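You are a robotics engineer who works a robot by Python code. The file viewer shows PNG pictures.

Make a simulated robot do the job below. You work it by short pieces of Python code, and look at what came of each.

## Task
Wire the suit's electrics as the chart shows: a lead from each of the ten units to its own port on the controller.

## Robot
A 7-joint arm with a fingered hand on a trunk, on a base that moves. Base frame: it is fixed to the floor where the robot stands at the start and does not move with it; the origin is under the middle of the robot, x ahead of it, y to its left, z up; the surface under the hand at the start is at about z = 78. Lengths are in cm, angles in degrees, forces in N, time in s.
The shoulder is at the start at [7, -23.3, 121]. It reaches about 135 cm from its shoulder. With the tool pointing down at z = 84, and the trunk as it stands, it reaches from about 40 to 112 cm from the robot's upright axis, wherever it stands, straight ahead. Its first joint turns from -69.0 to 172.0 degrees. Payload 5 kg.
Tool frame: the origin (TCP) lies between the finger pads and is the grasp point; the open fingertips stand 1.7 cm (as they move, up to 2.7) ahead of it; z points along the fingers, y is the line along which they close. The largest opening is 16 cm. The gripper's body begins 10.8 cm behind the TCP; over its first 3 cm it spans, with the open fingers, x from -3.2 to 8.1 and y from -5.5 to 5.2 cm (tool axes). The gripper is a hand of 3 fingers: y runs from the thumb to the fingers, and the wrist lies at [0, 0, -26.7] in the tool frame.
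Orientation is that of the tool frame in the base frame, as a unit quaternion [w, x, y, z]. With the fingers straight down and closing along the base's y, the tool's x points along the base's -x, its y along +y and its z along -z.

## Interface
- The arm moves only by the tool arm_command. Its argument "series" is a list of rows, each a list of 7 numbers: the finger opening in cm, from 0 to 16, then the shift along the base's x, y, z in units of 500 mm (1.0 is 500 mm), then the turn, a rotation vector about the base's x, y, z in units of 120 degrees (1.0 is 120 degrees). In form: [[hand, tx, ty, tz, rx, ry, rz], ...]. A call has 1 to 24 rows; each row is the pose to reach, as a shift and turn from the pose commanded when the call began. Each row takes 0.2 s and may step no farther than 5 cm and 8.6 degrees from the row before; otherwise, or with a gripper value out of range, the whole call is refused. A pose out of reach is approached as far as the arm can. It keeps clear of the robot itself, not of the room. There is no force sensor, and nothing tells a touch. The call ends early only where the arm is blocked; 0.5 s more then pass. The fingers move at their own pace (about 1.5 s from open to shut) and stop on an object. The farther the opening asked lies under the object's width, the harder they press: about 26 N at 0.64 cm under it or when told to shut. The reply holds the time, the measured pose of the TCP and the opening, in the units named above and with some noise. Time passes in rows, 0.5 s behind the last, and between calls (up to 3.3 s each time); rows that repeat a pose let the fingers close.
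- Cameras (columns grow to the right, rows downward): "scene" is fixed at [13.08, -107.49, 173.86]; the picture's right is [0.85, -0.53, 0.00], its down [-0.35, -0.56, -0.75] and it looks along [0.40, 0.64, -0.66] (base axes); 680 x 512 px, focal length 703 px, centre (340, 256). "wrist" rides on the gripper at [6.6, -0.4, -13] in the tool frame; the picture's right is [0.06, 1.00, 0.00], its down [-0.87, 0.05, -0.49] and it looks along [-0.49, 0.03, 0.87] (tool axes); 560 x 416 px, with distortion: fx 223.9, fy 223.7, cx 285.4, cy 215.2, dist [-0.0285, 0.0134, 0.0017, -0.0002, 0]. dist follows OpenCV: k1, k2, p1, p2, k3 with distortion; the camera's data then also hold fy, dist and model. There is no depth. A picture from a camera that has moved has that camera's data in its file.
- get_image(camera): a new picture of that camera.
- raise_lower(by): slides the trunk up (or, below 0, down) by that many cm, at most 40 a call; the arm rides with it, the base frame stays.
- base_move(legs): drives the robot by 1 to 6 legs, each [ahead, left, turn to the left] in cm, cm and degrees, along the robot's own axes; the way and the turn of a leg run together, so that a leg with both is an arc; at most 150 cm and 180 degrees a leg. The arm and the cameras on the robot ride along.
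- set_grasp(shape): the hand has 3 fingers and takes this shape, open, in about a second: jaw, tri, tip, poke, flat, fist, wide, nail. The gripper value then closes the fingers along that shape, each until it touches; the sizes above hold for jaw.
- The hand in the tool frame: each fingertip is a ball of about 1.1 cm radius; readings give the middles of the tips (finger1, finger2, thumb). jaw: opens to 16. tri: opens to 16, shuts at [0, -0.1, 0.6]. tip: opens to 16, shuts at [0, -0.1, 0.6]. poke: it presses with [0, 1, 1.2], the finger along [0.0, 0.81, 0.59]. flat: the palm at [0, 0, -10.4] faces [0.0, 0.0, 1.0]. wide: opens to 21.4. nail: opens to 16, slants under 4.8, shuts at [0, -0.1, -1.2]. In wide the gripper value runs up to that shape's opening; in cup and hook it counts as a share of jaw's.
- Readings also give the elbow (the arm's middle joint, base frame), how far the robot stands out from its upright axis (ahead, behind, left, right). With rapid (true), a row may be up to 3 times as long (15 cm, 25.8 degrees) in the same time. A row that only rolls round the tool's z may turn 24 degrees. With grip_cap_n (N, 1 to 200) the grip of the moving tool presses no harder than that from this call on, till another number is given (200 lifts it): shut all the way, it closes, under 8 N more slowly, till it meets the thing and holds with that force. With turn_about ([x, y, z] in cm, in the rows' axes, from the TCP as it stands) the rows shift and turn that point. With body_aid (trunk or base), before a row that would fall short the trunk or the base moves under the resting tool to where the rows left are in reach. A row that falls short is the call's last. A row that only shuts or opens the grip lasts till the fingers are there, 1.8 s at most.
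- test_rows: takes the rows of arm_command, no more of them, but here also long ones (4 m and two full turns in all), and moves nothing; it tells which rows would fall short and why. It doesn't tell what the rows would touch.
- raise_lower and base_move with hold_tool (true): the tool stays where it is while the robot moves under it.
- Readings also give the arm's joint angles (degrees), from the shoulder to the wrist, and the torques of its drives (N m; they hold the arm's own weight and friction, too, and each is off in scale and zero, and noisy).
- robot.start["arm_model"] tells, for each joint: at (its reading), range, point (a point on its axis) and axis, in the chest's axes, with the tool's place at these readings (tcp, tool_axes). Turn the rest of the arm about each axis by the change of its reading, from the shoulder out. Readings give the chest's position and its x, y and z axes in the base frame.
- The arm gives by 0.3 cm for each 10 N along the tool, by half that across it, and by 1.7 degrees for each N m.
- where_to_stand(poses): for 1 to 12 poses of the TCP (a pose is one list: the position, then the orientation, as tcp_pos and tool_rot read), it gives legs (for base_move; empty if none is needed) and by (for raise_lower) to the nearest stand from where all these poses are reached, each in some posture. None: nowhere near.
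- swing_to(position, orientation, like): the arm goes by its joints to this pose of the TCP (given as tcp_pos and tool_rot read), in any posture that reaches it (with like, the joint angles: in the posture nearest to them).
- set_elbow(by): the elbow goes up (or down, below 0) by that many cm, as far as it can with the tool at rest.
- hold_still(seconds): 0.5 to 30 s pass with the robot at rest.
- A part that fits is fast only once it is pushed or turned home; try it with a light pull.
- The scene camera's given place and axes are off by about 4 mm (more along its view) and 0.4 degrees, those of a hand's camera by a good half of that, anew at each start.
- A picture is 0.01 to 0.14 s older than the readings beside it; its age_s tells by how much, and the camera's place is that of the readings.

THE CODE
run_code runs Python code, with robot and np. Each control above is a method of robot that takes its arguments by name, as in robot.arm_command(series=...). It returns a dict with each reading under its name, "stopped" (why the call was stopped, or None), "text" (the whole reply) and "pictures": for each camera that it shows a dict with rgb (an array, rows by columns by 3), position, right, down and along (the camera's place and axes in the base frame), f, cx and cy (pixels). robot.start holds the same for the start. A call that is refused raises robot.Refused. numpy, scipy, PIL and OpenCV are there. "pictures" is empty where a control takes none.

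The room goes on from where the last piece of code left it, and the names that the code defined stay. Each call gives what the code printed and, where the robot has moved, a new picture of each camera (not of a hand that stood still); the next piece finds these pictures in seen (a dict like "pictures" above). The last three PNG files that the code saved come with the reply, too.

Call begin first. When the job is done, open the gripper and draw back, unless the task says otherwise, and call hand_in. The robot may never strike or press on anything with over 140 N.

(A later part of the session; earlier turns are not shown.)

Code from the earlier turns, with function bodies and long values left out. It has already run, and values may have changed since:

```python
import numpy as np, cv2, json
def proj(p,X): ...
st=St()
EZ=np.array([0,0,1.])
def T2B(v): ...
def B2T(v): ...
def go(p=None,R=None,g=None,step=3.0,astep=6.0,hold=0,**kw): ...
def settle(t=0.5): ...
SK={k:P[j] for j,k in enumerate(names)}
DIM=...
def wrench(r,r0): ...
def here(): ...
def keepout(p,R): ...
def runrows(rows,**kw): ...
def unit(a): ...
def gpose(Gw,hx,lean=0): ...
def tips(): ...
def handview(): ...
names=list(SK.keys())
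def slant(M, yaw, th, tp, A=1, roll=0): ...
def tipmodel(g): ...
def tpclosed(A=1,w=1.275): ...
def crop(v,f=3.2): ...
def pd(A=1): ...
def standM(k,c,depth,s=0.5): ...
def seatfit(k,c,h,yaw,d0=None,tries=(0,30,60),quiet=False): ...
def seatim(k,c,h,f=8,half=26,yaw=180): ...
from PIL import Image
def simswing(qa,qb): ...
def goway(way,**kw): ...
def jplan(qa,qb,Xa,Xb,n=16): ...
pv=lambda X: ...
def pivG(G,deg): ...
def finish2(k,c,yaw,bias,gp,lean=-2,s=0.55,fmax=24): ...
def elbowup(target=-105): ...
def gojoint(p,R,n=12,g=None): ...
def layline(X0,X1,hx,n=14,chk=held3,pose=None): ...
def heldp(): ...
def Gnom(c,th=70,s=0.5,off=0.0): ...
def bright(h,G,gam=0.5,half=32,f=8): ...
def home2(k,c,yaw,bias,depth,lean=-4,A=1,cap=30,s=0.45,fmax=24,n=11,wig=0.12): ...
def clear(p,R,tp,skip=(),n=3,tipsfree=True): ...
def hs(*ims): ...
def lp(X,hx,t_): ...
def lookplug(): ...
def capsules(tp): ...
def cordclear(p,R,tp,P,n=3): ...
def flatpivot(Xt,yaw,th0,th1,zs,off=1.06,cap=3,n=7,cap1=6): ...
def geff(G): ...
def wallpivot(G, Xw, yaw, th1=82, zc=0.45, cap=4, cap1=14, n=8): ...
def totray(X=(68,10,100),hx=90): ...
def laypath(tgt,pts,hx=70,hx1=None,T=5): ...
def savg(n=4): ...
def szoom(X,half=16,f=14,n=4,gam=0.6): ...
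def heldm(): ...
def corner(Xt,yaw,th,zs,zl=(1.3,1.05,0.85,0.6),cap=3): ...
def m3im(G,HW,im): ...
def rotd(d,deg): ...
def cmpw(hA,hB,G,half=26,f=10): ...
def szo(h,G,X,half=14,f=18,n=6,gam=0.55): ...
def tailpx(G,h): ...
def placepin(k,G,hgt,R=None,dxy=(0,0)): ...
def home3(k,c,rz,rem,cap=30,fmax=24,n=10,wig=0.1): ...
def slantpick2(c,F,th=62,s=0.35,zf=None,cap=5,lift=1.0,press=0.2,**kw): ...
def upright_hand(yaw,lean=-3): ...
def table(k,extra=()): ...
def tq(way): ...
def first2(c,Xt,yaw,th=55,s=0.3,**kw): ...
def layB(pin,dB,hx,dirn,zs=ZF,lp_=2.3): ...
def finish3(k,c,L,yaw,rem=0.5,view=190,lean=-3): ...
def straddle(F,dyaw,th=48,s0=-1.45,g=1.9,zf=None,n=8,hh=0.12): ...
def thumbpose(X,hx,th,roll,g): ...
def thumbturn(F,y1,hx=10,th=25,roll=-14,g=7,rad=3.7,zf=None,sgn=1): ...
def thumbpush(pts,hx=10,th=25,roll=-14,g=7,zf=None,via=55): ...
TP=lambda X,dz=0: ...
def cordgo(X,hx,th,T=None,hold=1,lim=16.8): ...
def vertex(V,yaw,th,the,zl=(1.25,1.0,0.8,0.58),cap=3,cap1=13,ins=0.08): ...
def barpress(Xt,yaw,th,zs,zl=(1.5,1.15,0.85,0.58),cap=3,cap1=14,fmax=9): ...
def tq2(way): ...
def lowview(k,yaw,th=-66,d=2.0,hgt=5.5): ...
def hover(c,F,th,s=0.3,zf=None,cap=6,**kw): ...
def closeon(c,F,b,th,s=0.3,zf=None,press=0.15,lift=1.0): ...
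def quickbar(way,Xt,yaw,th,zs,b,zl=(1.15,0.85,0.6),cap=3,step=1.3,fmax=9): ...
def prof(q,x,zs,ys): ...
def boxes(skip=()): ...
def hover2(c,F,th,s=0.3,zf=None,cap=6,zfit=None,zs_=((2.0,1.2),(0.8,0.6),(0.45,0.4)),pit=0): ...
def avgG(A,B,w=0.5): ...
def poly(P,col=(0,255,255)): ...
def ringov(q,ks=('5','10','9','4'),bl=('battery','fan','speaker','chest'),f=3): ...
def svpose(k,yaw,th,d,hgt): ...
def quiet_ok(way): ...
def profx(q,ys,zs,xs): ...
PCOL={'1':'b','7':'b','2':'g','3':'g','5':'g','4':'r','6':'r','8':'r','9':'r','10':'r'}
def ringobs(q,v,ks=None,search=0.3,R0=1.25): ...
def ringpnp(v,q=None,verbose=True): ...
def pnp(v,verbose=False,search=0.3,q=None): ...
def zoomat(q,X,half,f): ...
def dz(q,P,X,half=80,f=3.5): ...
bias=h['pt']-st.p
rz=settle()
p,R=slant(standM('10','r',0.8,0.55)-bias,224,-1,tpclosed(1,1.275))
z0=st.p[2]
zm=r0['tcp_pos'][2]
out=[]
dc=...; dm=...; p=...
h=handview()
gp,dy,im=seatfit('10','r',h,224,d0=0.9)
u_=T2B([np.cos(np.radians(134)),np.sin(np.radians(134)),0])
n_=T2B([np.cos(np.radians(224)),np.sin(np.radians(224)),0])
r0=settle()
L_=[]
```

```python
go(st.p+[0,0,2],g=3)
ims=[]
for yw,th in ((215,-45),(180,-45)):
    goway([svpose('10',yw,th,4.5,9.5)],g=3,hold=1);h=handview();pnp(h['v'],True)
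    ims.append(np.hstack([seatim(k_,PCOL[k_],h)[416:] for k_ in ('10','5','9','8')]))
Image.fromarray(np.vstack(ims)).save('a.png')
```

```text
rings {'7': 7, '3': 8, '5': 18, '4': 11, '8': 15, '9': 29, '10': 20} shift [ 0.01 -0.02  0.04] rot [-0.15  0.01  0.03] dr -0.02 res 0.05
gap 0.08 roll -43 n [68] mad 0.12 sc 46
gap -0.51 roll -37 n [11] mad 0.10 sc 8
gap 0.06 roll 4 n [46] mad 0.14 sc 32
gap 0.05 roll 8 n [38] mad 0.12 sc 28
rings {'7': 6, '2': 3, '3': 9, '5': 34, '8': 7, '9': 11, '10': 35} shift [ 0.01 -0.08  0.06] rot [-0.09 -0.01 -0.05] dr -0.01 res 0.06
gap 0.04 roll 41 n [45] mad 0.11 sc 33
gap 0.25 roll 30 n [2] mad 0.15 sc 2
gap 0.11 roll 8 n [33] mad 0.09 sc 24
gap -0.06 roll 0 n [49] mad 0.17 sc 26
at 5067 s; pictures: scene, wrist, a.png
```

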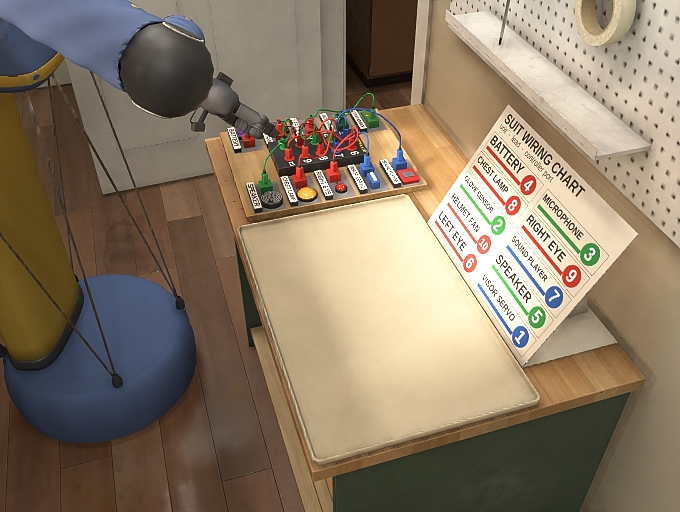

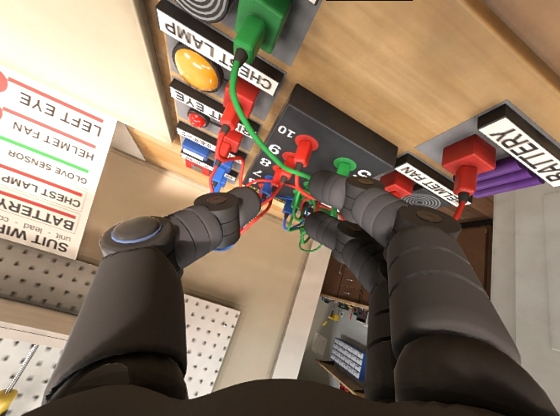

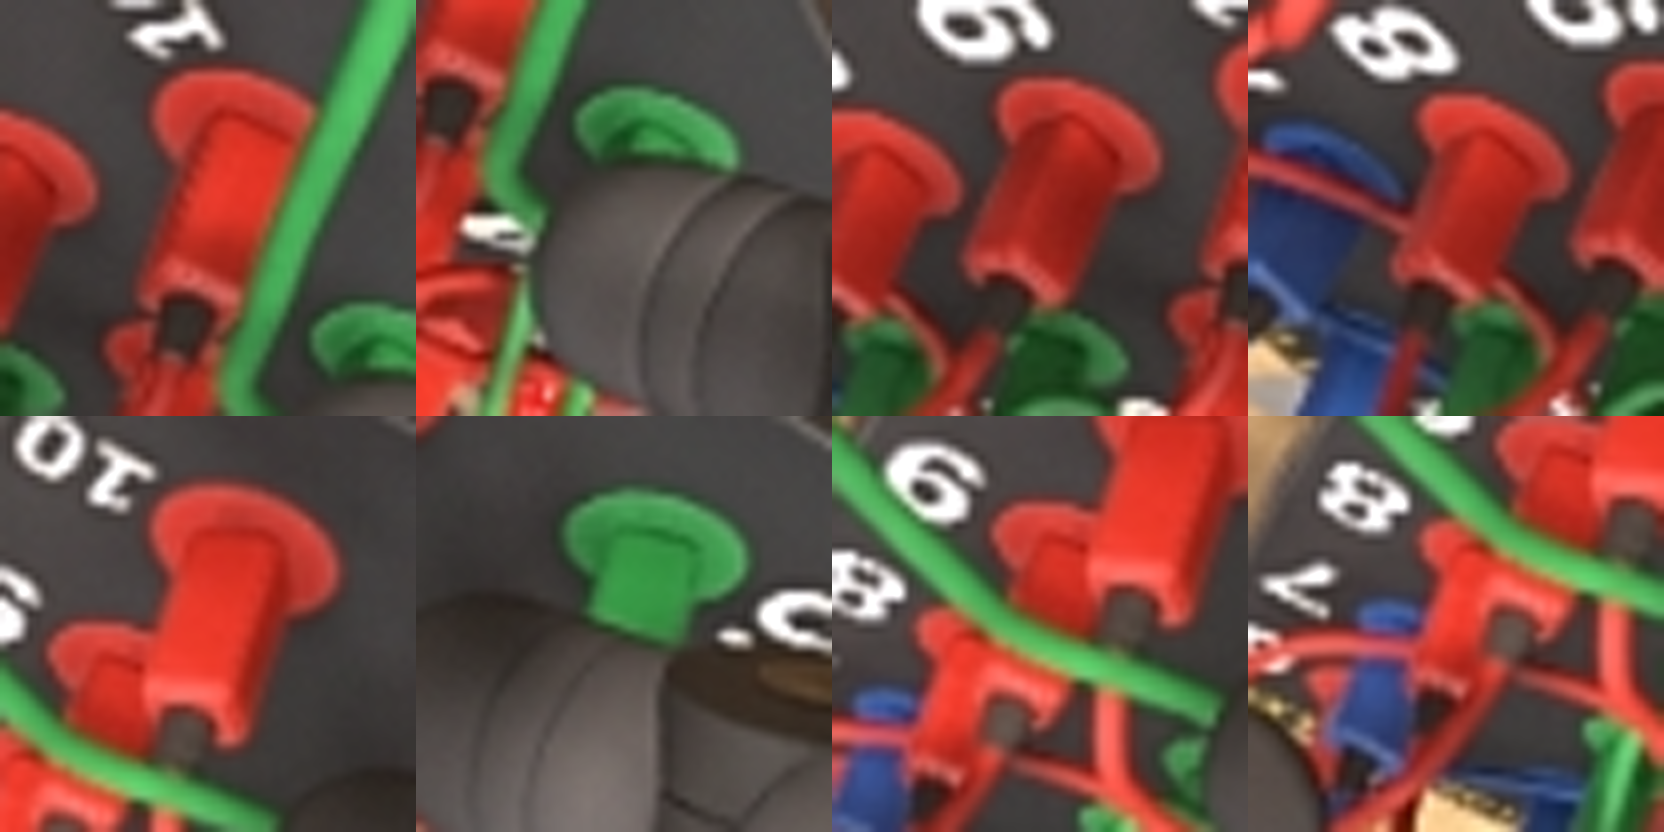

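```python
COL=dict(PCOL);COL.update(battery='r',chest='r',fan='r',leye='r',reye='r',glove='g',mic='g',speaker='g',player='b',visor='b')
print({k_:B2T(SK[k_]).round(1).tolist() for k_ in names if not k_.isdigit()})
def tp_(X,yw,th): return slant(T2B(X),yw,th,tipmodel(1))
near=[tp_([x,21,87],255,-45) for x in (63,71,79,87)]+[tp_([91,21,88],240,-42)]
for w in near: print('near',quiet_ok([tp_([62,22,96],215,-35),w]),clear(*w,tipmodel(5),n=1),keepout(*w))
for x in (64,72,80,88,93):
    print(x,[(yw,th) for yw in (80,100,120) for th in (-25,-35,-45) if quiet_ok([tp_([62,45,99],160,-10),tp_([x,57,96],yw+10,-15),tp_([x,57,88],yw,th)]) and keepout(*tp_([x,57,88],yw,th)) is None])
```

```text
{'speaker': [61.7, 28.7, 82.1], 'chest': [69.7, 28.7, 82.1], 'reye': [77.7, 28.7, 82.1], 'visor': [85.7, 28.7, 82.1], 'player': [93.7, 28.7, 82.1], 'battery': [61.7, 48.7, 82.1], 'fan': [69.7, 48.7, 82.1], 'leye': [77.7, 48.7, 82.1], 'mic': [85.7, 48.7, 82.1], 'glove': [93.7, 48.7, 82.1]}
near True [(2.92, 'f1tip', 'bar58')] None
near True [(2.92, 'f1tip', 'bar66')] None
near True [(2.92, 'f1tip', 'bar74')] None
near True [(2.16, 'f1tip', 'servo')] None
near True [(2.74, 'f1tip', 'servo')] None
64 [(80, -25), (100, -25), (120, -25)]
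72 [(80, -25), (100, -25), (120, -25)]
80 [(80, -25), (100, -25), (120, -25), (120, -35)]
88 [(100, -25), (120, -25), (120, -35)]
93 [(100, -25), (120, -25), (120, -35)]
at 5067 s; pictures: scene, wrist
```

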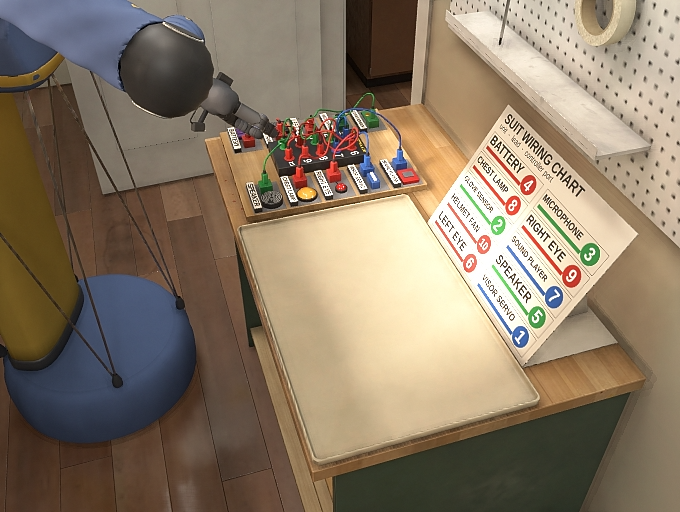

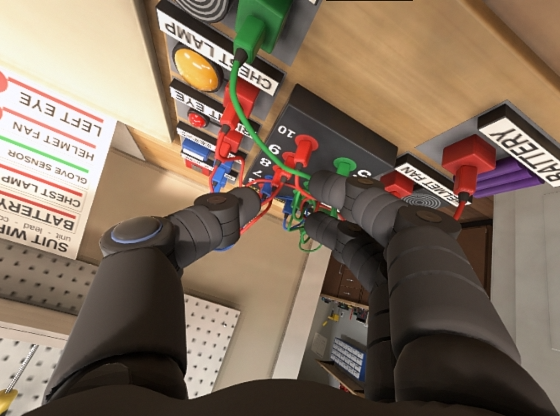

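```python
SV=[]
goway([(st.p+T2B([-3,0,4]),st.R),tp_([60,21,96],215,-35),tp_([63,16,90],255,-45)],g=6)
for x,yw in ((63,255),(71,255),(79,255),(87,252),(91,238)):
    w=tp_([x,18.5,87.3],yw,-45);assert keepout(*w) is None;goway([w],hold=2);h=handview();pnp(h['v'],True);SV.append(h)
Image.fromarray(np.vstack([np.hstack([h_['q']['rgb'][::-1,::-1] for h_ in SV[:3]]),np.hstack([h_['q']['rgb'][::-1,::-1] for h_ in SV[2:]])])).save('a.png')
```

```text
would fall short: row 1, 2 (row 1: joint 4 at its end (1 is at the shoulder); short by 0.8 cm and 0.0 degrees; another posture of the arm reaches the last pose; with body_aid the robot looks for a place from which the rows are in reach)
fingertips at the last pose, as now bent (base frame): [[62.8, -2.8, 87.8], [62.5, -0.5, 89.7], [67.6, -2.7, 90.3]]
Traceback (most recent call last):
  File "code609", line 2, in <module>
    goway([(st.p+T2B([-3,0,4]),st.R),tp_([60,21,96],215,-35),tp_([63,16,90],255,-45)],g=6)
    ~~~~~^^^^^^^^^^^^^^^^^^^^^^^^^^^^^^^^^^^^^^^^^^^^^^^^^^^^^^^^^^^^^^^^^^^^^^^^^^^^^^^^^
  File "code306", line 3, in goway
    assert testpath(way)
           ~~~~~~~~^^^^^
AssertionError
at 5067 s; pictures: scene, wrist
```

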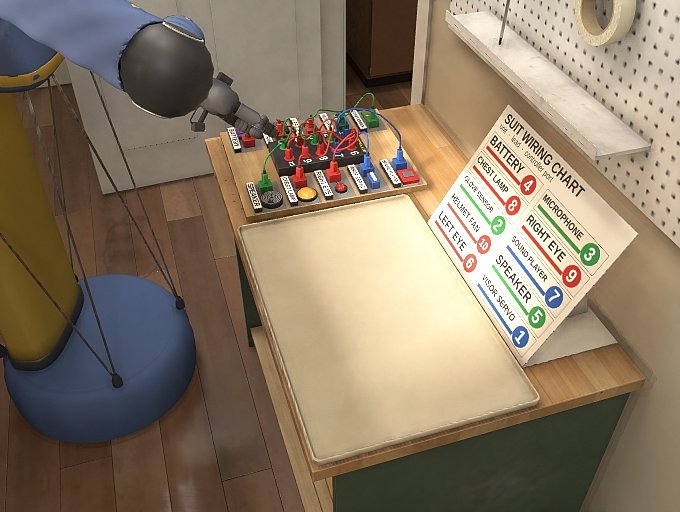

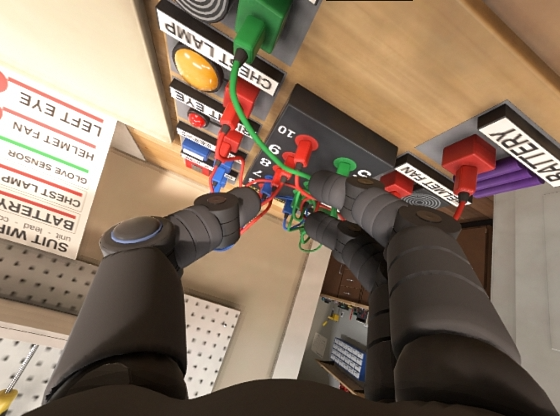

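```python
goway([tp_([64.5,34.5,97],182,-32),tp_([63,21,97],215,-32),tp_([63,16,90],255,-45)],g=6)
for x,yw in ((63,255),(71,255),(79,255),(87,252),(91,238)):
    w=tp_([x,18.5,87.3],yw,-45);assert keepout(*w) is None;goway([w],hold=2);h=handview();pnp(h['v'],True);SV.append(h)
Image.fromarray(np.vstack([np.hstack([h_['q']['rgb'][::-1,::-1] for h_ in SV[:3]]),np.hstack([h_['q']['rgb'][::-1,::-1] for h_ in SV[2:]])])).save('a.png')
```

```text
rings {'7': 4, '6': 4, '8': 5, '10': 4} shift [-0.08 -0.01  0.07] rot [-0.06  0.02 -0.01] dr -0.06 res 0.07
rings {'6': 6, '8': 4, '9': 7, '10': 6} shift [-0.   -0.03  0.03] rot [-0.02 -0.02  0.03] dr -0.06 res 0.04
rings {'7': 8, '6': 4, '8': 3, '9': 9} shift [-0.04  0.06  0.03] rot [-0.06  0.04  0.03] dr -0.06 res 0.07
rings: too few 7
rings: too few 0
at 5080 s; pictures: scene, wrist, a.png
```

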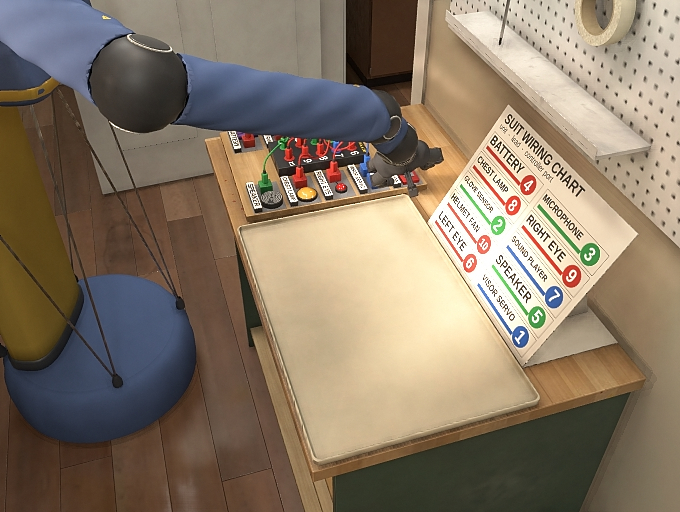

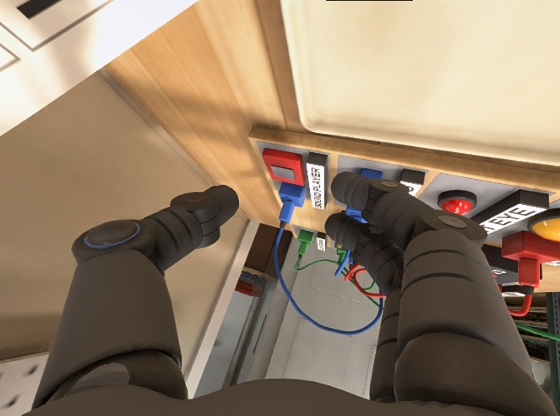

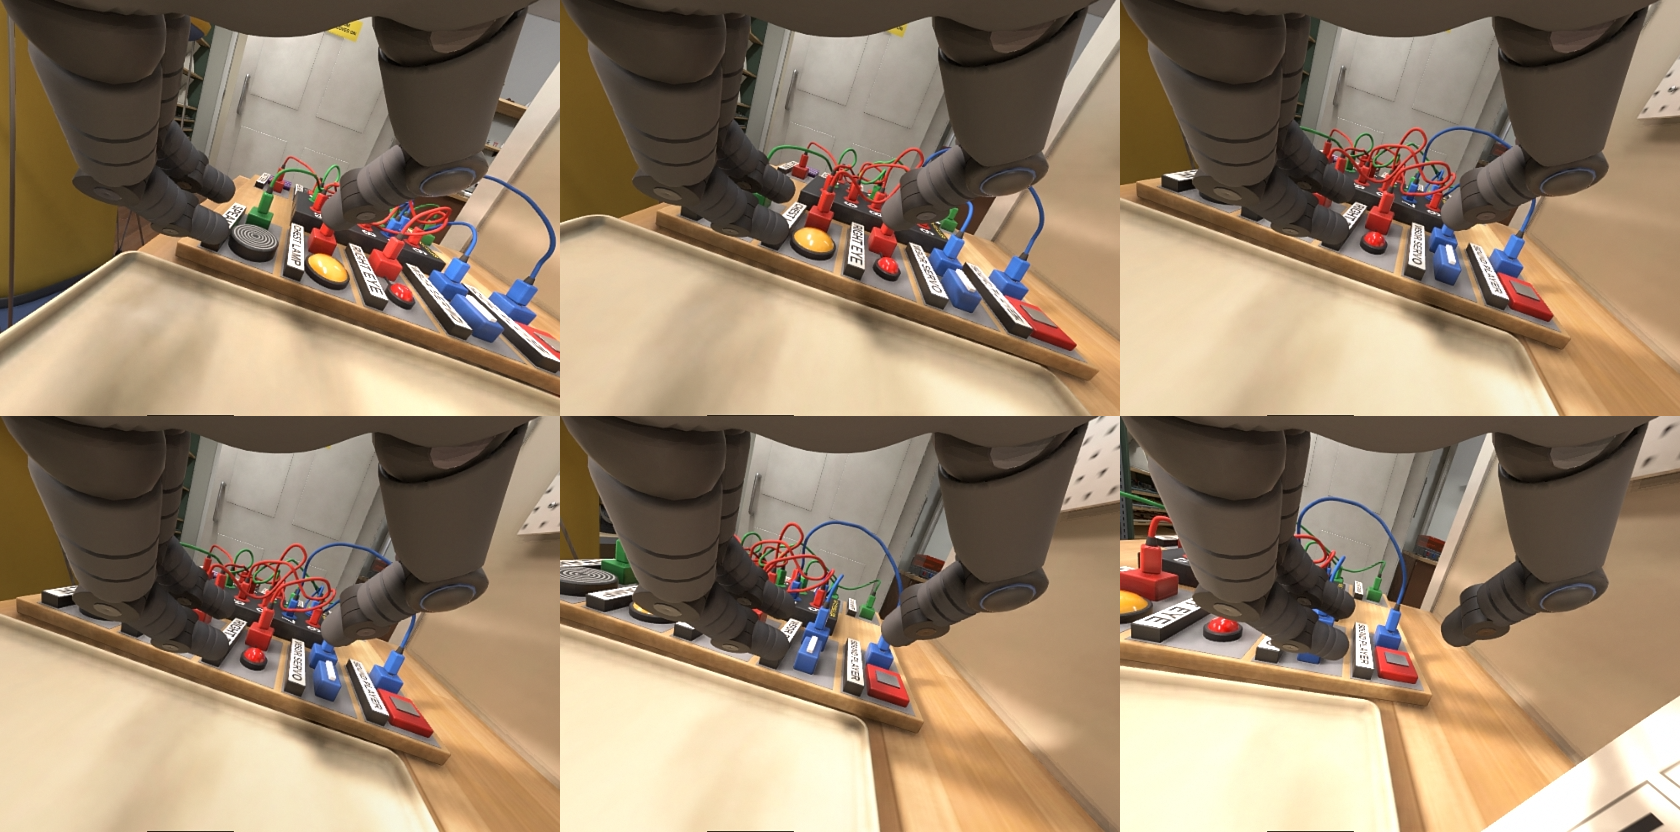

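```python
def upcrop(q,k,res=0.02,W=2.4,ov=True):
    X=SK[k]+[0,0,1.2];d=unit(X-q['position']);r=unit(np.cross(d,EZ));u=np.cross(r,d)
    a=np.arange(-W,W,res);b=np.arange(3.0,-3.0,-res);A_,B_=np.meshgrid(a,b);P=X+A_[...,None]*r+B_[...,None]*u
    uv=proj(q,P.reshape(-1,3)).reshape(*A_.shape,2).astype(np.float32);im=cv2.remap(q['rgb'],uv[...,0],uv[...,1],cv2.INTER_CUBIC)
    im=(255*(im/255.)**0.8).astype(np.uint8)
    def to(Q):
        Q=np.array(Q);t=((X-q['position'])@d)/((Q-q['position'])@d);Y=q['position']+(Q-q['position'])*t[:,None]-X
        return np.c_[(Y@r+W)/res,(3.0-Y@u)/res]
    if ov:
        base=[SK[k]+1.25*np.array([np.cos(t),np.sin(t),0]) for t in np.linspace(0,6.28,40)] if k.isdigit() else [SK[k]+T2B([1.25*i,1.25*j,0]) for i,j in ((1,1),(1,-1),(-1,-1),(-1,1))]
        cv2.polylines(im,[np.round(to(base)*16).astype(np.int32)],True,(0,255,255),1,cv2.LINE_AA,4)
        D=DIM[COL[k]]
        for z,rad in ((D['L'],D['r0']),(D['L']+D['lr'],D['r1'])):
            cv2.polylines(im,[np.round(to([SK[k]+[rad*np.cos(t),rad*np.sin(t),z] for t in np.linspace(0,6.28,24)])*16).astype(np.int32)],True,(255,255,0),1,cv2.LINE_AA,4)
    cv2.putText(im,k,(4,18),0,0.6,(255,255,255),2);return im
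def fitgap(k,h):
    return seatfit(k,COL[k],h,180,quiet=False)
sel=[('speaker',0),('chest',1),('reye',2),('visor',3),('player',4),('player',2)]
sel2=[('10',1),('9',1),('8',2),('7',2),('6',2),('7',3)]
for k_,i in sel+sel2: print(k_,i,end=' ');fitgap(k_,SV[i])
Image.fromarray(np.vstack([np.hstack([upcrop(SV[i]['q'],k_,ov=o) for k_,i in s_]) for s_ in (sel,sel2) for o in (True,False)])).save('a.png')
```

```text
speaker 0 gap 0.06 roll 6 n [57] mad 0.10 sc 47
chest 1 gap 0.15 roll -36 n [42] mad 0.23 sc 22
reye 2 gap 0.05 roll 27 n [40] mad 0.11 sc 29
visor 3 gap 0.09 roll -6 n [54] mad 0.15 sc 33
player 4 gap 0.02 roll -6 n [60] mad 0.10 sc 49
player 2 gap 0.12 roll -6 n [63] mad 0.09 sc 52
10 1 gap 0.10 roll -35 n [33] mad 0.26 sc 16
9 1 gap -0.40 roll 37 n [40] mad 0.24 sc 20
8 2 gap -0.38 roll -18 n [23] mad 0.27 sc 9
7 2 gap -0.40 roll 1 n [36] mad 0.20 sc 20
6 2 gap -0.44 roll -5 n [41] mad 0.13 sc 28
7 3 gap -0.01 roll 2 n [34] mad 0.11 sc 23
at 5080 s; pictures: a.png
```

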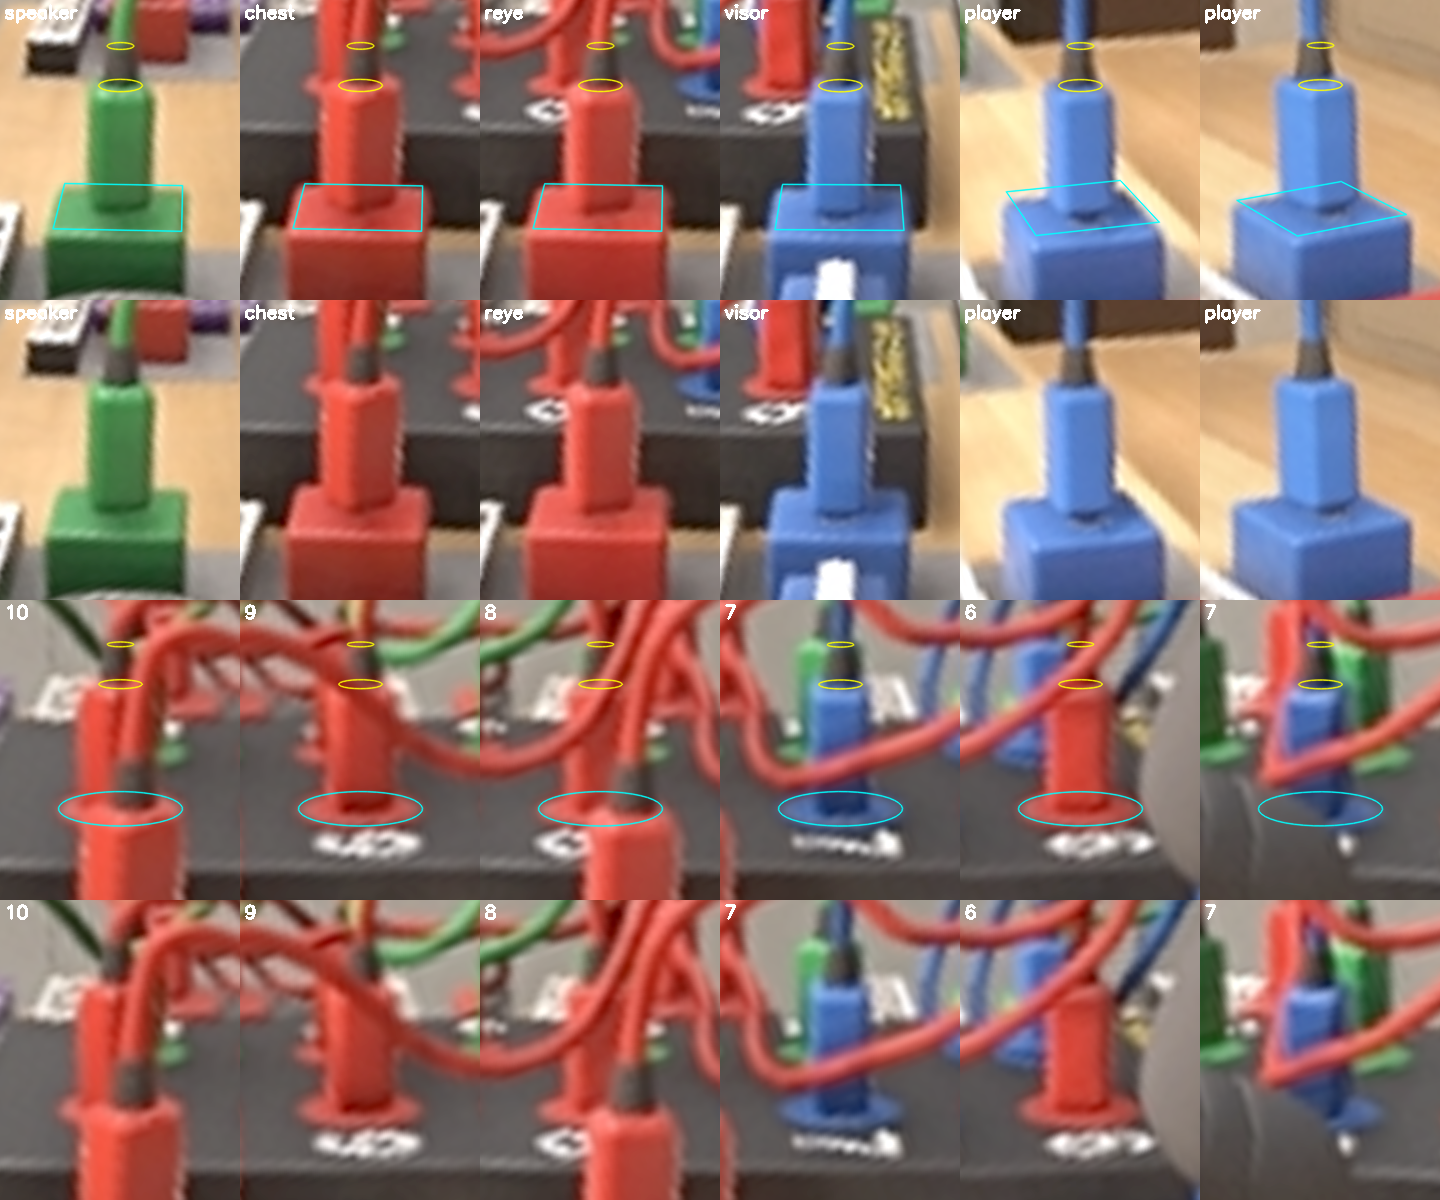

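```python
goway([tp_([84,15,92],245,-35),tp_([66,16,98],215,-20),tp_([60,32,101],175,-5),tp_([60,50,100],140,-5),tp_([63,60,95],120,-15)],g=6)
SF=[]
for x,yw,th in ((64,110,-25),(72,110,-25),(79,115,-30),(85,120,-33)):
    w=tp_([x,60,86.5],yw,th)
    if not quiet_ok([w]): w=tp_([x,60,88],yw,th+6)
    assert keepout(*w) is None;print(clear(*w,tipmodel(6),n=1));goway([w],hold=2);h=handview();pnp(h['v'],True);SF.append(h)
Image.fromarray(np.vstack([np.hstack([h_['q']['rgb'][::-1,::-1] for h_ in SF[:2]]),np.hstack([h_['q']['rgb'][::-1,::-1] for h_ in SF[2:]])])).save('a.png')
```

```text
[(4.25, 'thtip', 'batt')]
rings {'5': 12, '4': 5} shift [ 0.01 -0.02  0.02] rot [-0.02 -0.02 -0.  ] dr -0.04 res 0.04
[(5.0, 'thtip', 'farbar66')]
rings: too few 8
[(4.94, 'thtip', 'farbar74')]
rings {'3': 12, '5': 13, '4': 22, '8': 8, '9': 8, '10': 8} shift [ 0.01 -0.06  0.04] rot [ 0.02 -0.03 -0.03] dr -0.03 res 0.10
[(6.3, 'thtip', 'farbar82')]
rings {'1': 6, '2': 8, '3': 16, '5': 6, '4': 25, '6': 9, '8': 9, '9': 13, '10': 4} shift [-0.02  0.03  0.12] rot [0.02 0.02 0.  ] dr -0.02 res 0.16
at 5096 s; pictures: scene, wrist, a.png
```

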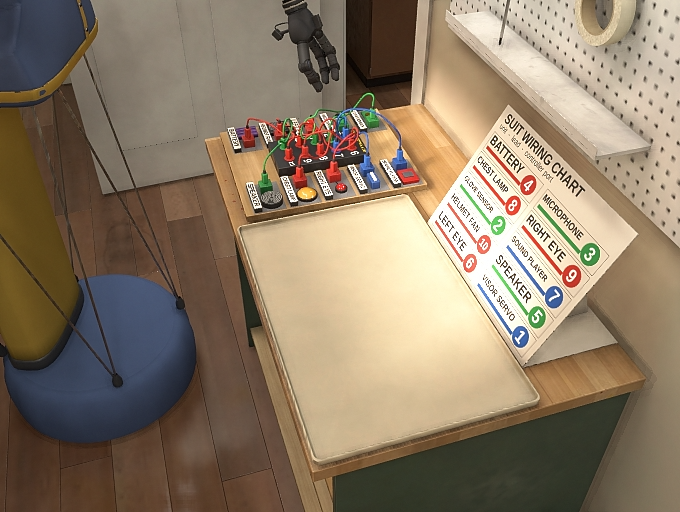

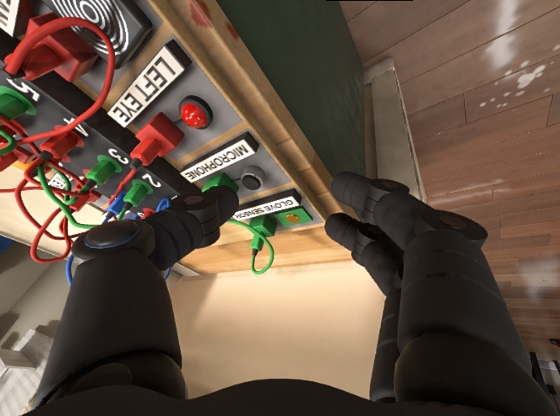

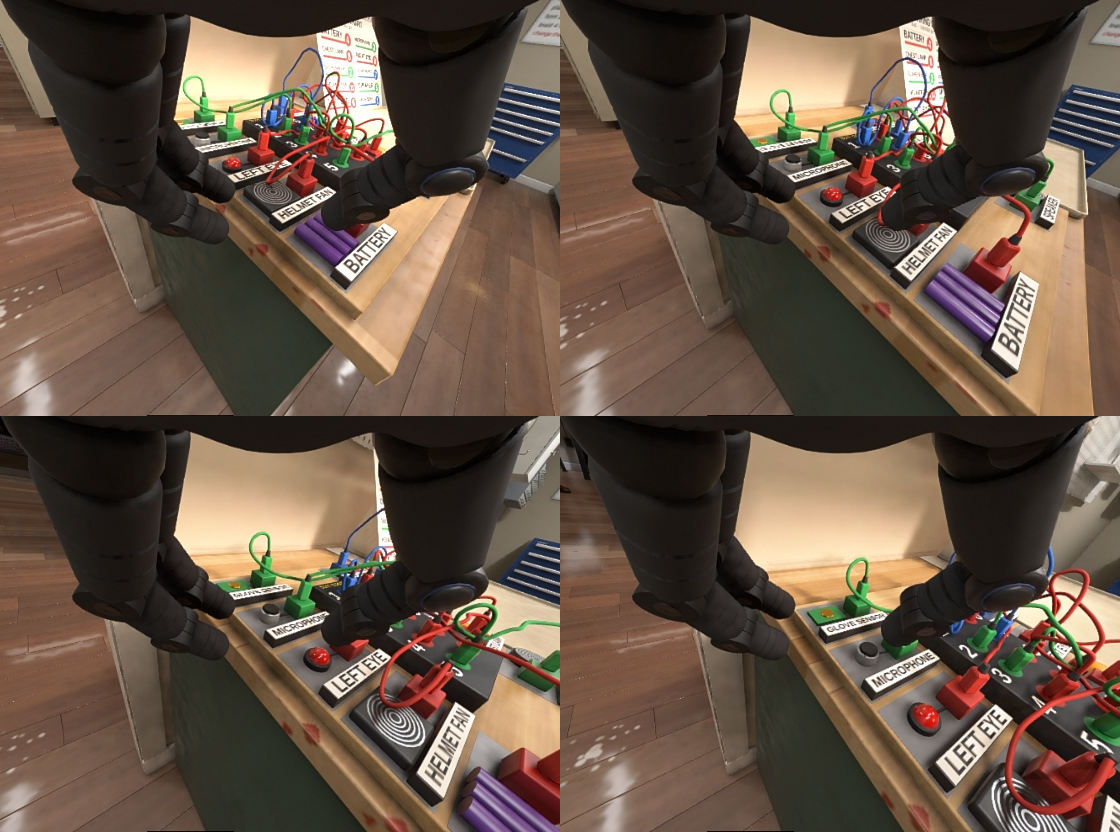

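```python
sel=[('battery',1),('fan',0),('leye',1),('leye',3),('mic',2),('glove',3)]
sel2=[('5',2),('4',3),('3',3),('2',3),('1',1),('1',0)]
for k_,i in sel+sel2: print(k_,i,end=' ');fitgap(k_,SF[i])
Image.fromarray(np.vstack([np.hstack([upcrop(SF[i]['q'],k_,ov=o) for k_,i in s_]) for s_ in (sel,sel2) for o in (True,False)])).save('a.png')
```

```text
battery 1 gap 0.14 roll 26 n [77] mad 0.17 sc 49
fan 0 gap 0.10 roll -23 n [27] mad 0.22 sc 14
leye 1 gap 0.12 roll -24 n [45] mad 0.10 sc 34
leye 3 gap 0.12 roll -44 n [58] mad 0.31 sc 25
mic 2 gap 0.07 roll -26 n [55] mad 0.09 sc 40
glove 3 gap 0.08 roll 14 n [51] mad 0.12 sc 34
5 2 gap -0.11 roll -18 n [78] mad 0.06 sc 58
4 3 gap 0.10 roll 35 n [48] mad 0.15 sc 27
3 3 gap 0.14 roll -18 n [80] mad 0.11 sc 59
2 3 gap -0.49 roll -43 n [58] mad 0.09 sc 39
1 1 gap -0.26 roll -21 n [41] mad 0.39 sc 16
1 0 gap -0.12 roll -1 n [53] mad 0.13 sc 34
at 5096 s; pictures: a.png
```

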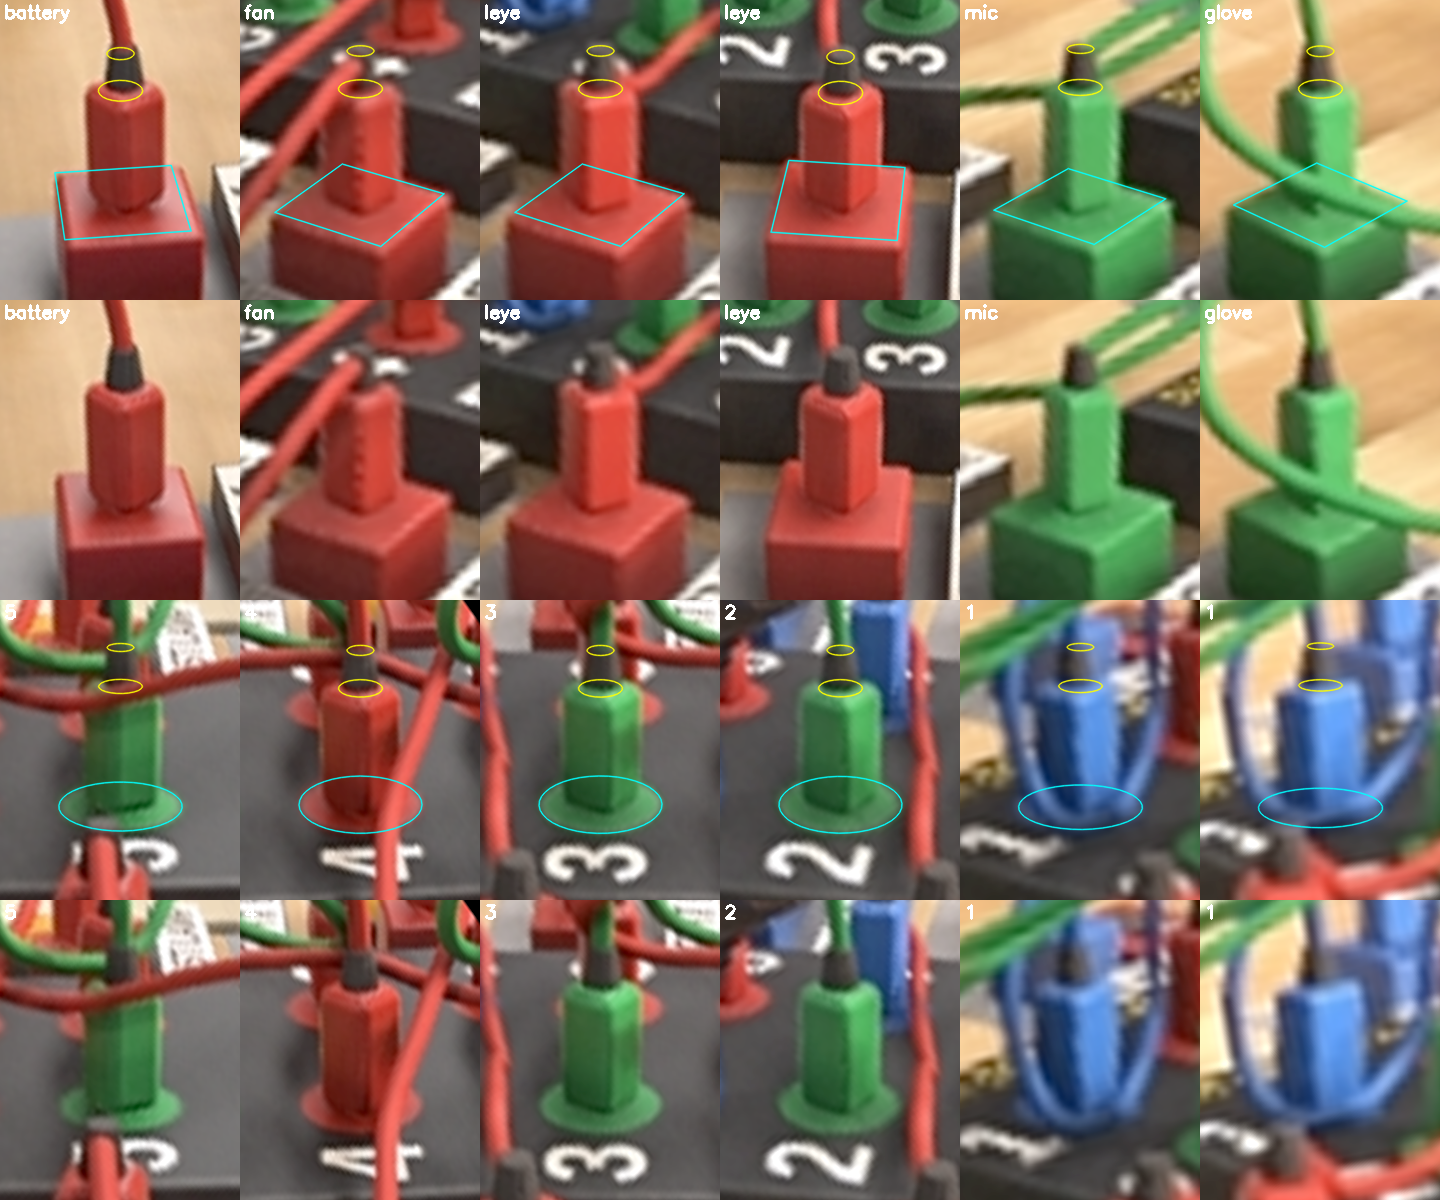

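```python
goway([tp_([80,62,96],120,-20),tp_([72,58,104],140,-5),gpose(T2B([83,38,106]),180)],g=8);go(hold=2);hT=handview()
Image.fromarray(cv2.resize(hT['q']['rgb'][:300,60:520],None,fx=3,fy=3,interpolation=cv2.INTER_CUBIC)).save('a.png')
goway([gpose(T2B([66,30,108]),170),gpose(T2B([58,14,108]),160)],g=10);go(hold=2)
s0=robot.start['pictures']['scene']['rgb'];s1=savg(5).astype(np.uint8)
d=np.abs(cv2.GaussianBlur(s0,(3,3),0).astype(int)-cv2.GaussianBlur(s1,(3,3),0).astype(int)).max(2)
Image.fromarray(np.vstack([np.hstack([s0,s1]),np.hstack([cv2.cvtColor(np.clip(d*4,0,255).astype(np.uint8),cv2.COLOR_GRAY2RGB),cv2.resize(SF[0]['q']['rgb'][::-1,::-1][:128,390:560],(680,512),interpolation=cv2.INTER_CUBIC)])])).save('b.png')
```

```text
at 5108 s; pictures: scene, wrist, a.png, b.png
```

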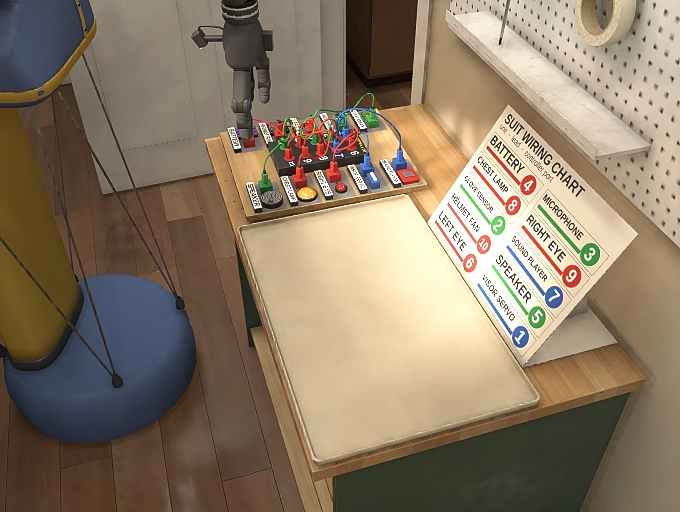

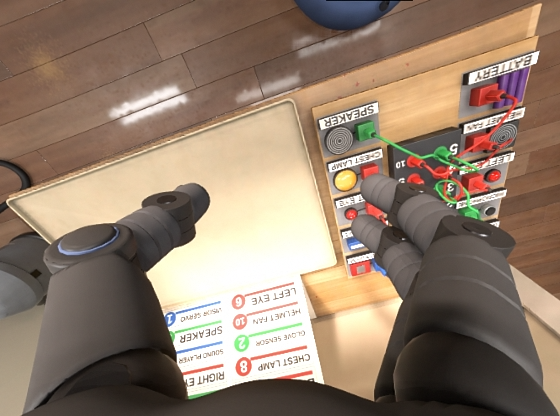

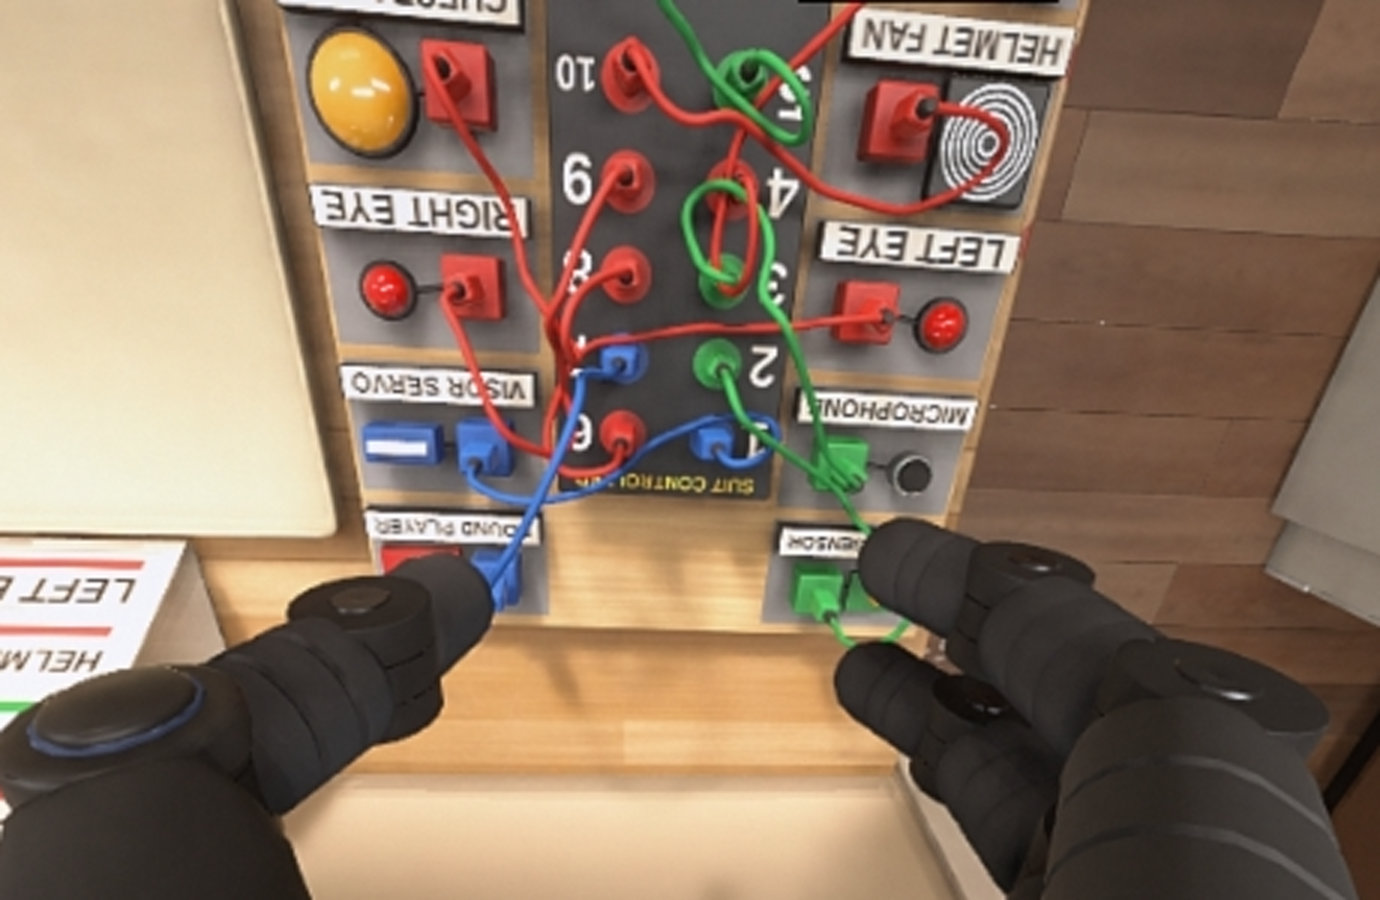

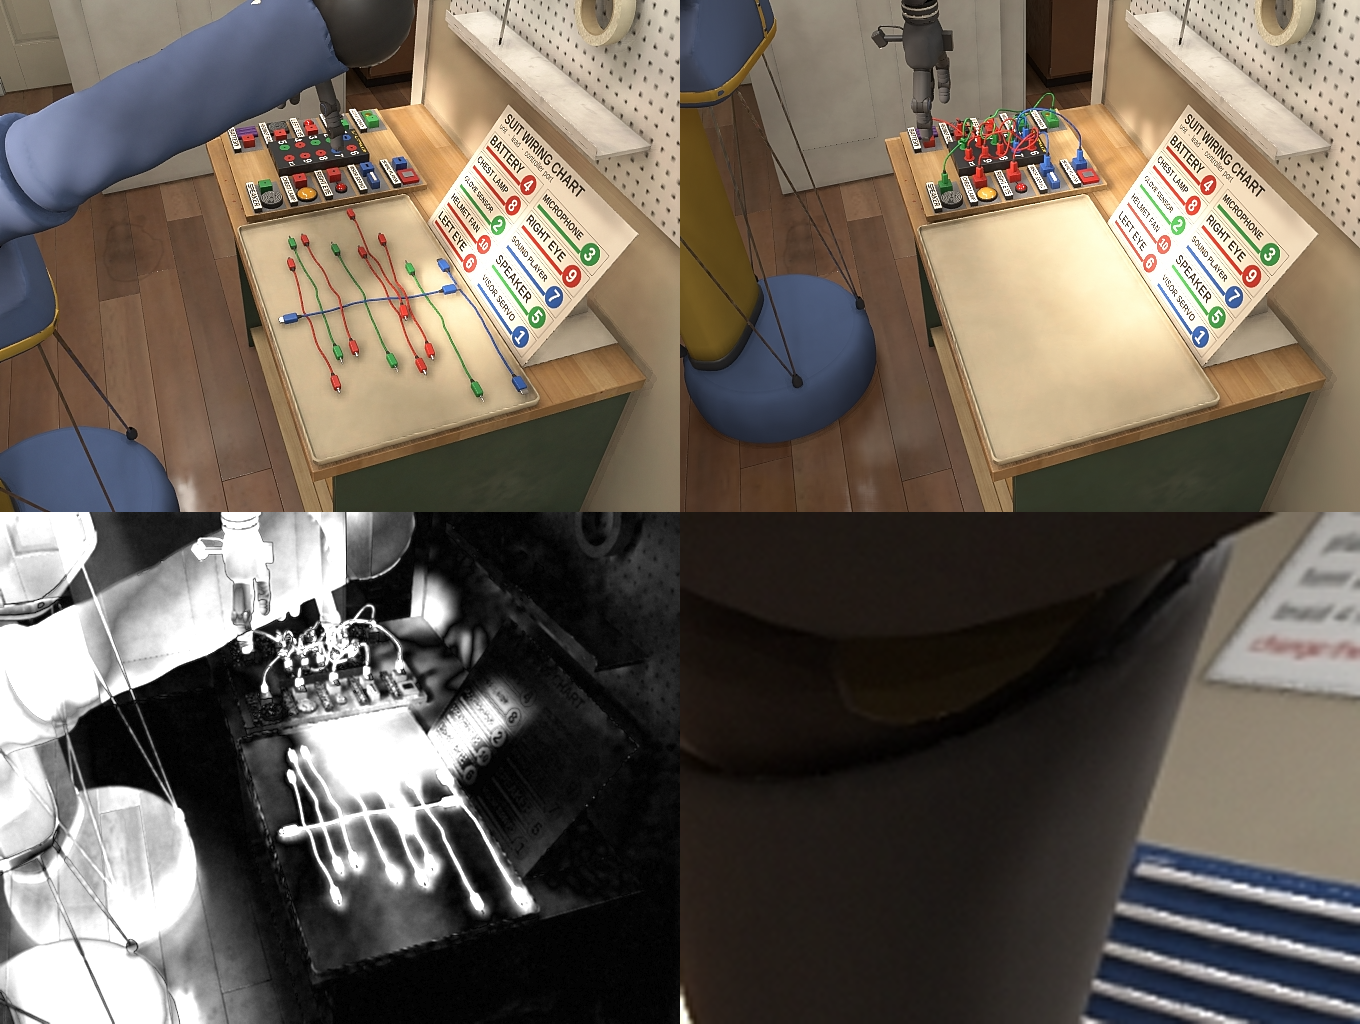

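```python
goway([gpose(T2B([56,2,110]),150)],g=14);a_=savg(4);robot.hold_still(seconds=10);b_=savg(4)
print('change on the board over 10 s:',np.abs(cv2.GaussianBlur(a_.astype(np.float32),(3,3),0)-cv2.GaussianBlur(b_.astype(np.float32),(3,3),0))[90:215,225:430].max().round(1),B2T(st.p).round(1))
Image.fromarray(cv2.resize(b_.astype(np.uint8)[80:225,215:435],None,fx=6,fy=6,interpolation=cv2.INTER_CUBIC)).save('a.png')
```

```text
change on the board over 10 s: 51.4 [ 56.    2.1 110.6]
at 5120 s; pictures: scene, wrist, a.png
```

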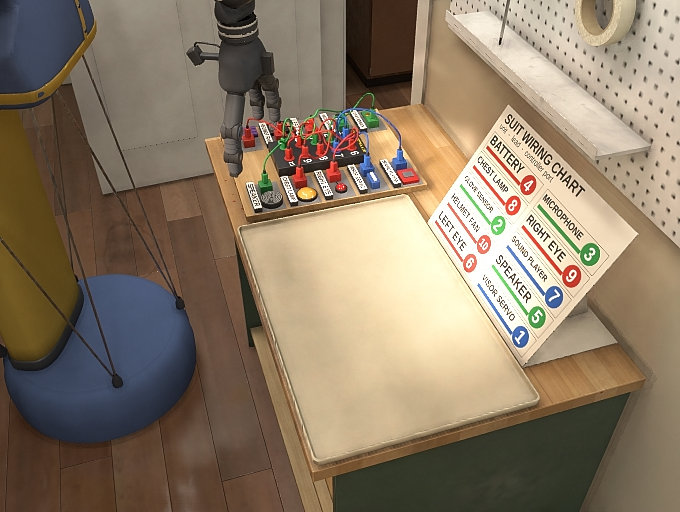

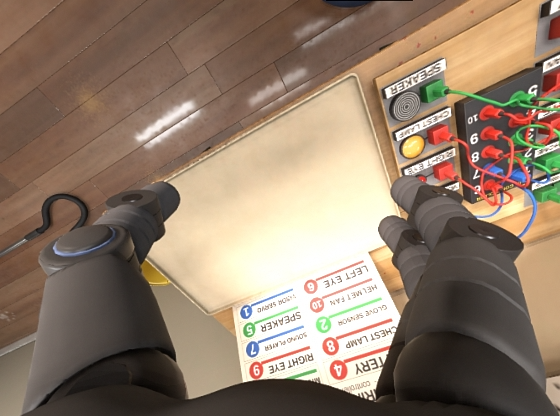

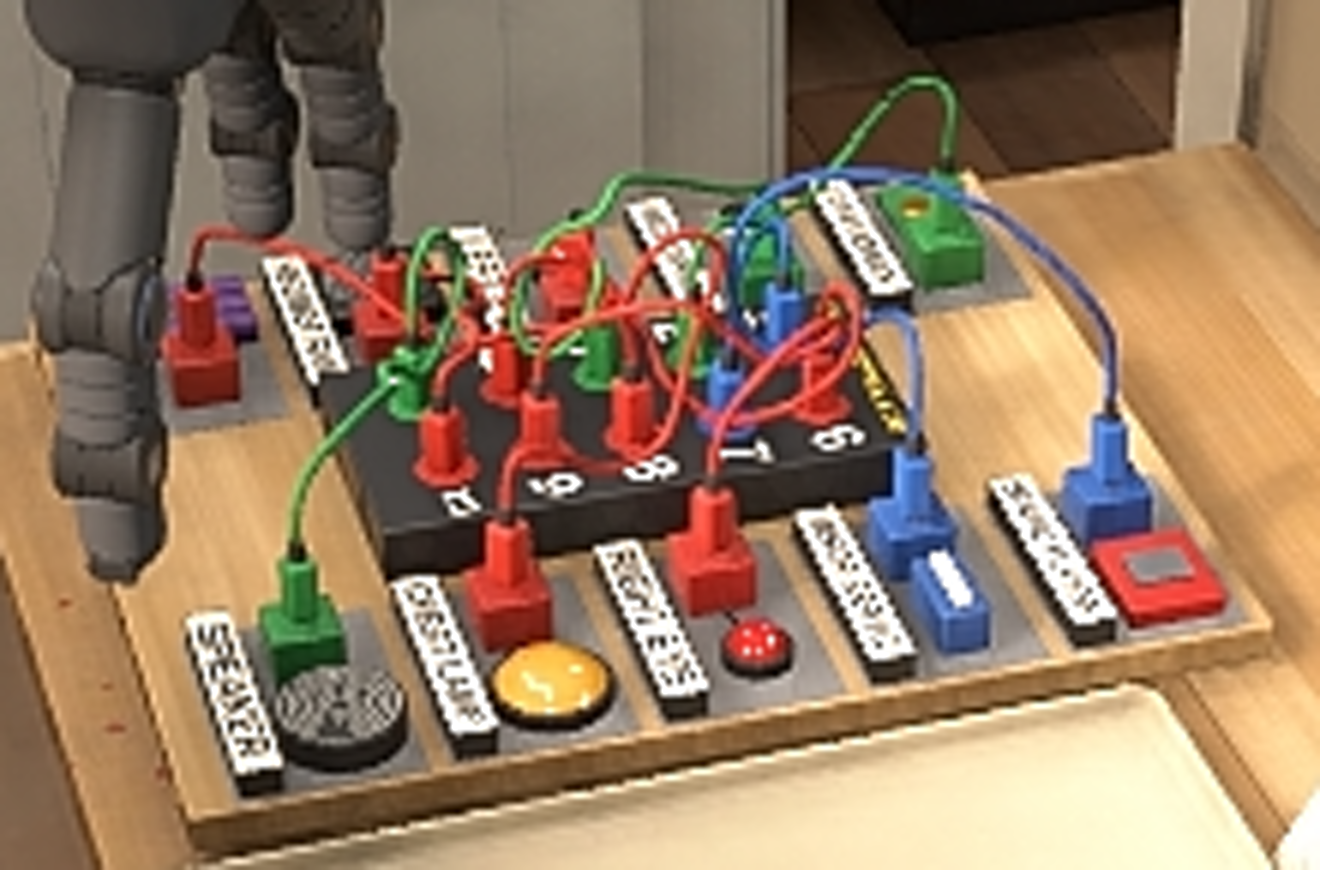

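```python
def dmap(a,b): return np.abs(cv2.GaussianBlur(a.astype(np.float32),(3,3),0)-cv2.GaussianBlur(b.astype(np.float32),(3,3),0)).max(2)
d=dmap(a_,b_)[90:215,225:430];ys,xs=np.nonzero(d>15);print('earlier change at x',xs.min()+225,xs.max()+225,'y',ys.min()+90,ys.max()+90)
robot.hold_still(seconds=10);c_=savg(4);print('next 10 s:',dmap(b_,c_)[90:215,225:430].max().round(1))
```

```text
earlier change at x 225 266 y 90 178
next 10 s: 8.2
at 5130 s; pictures: scene, wrist
```

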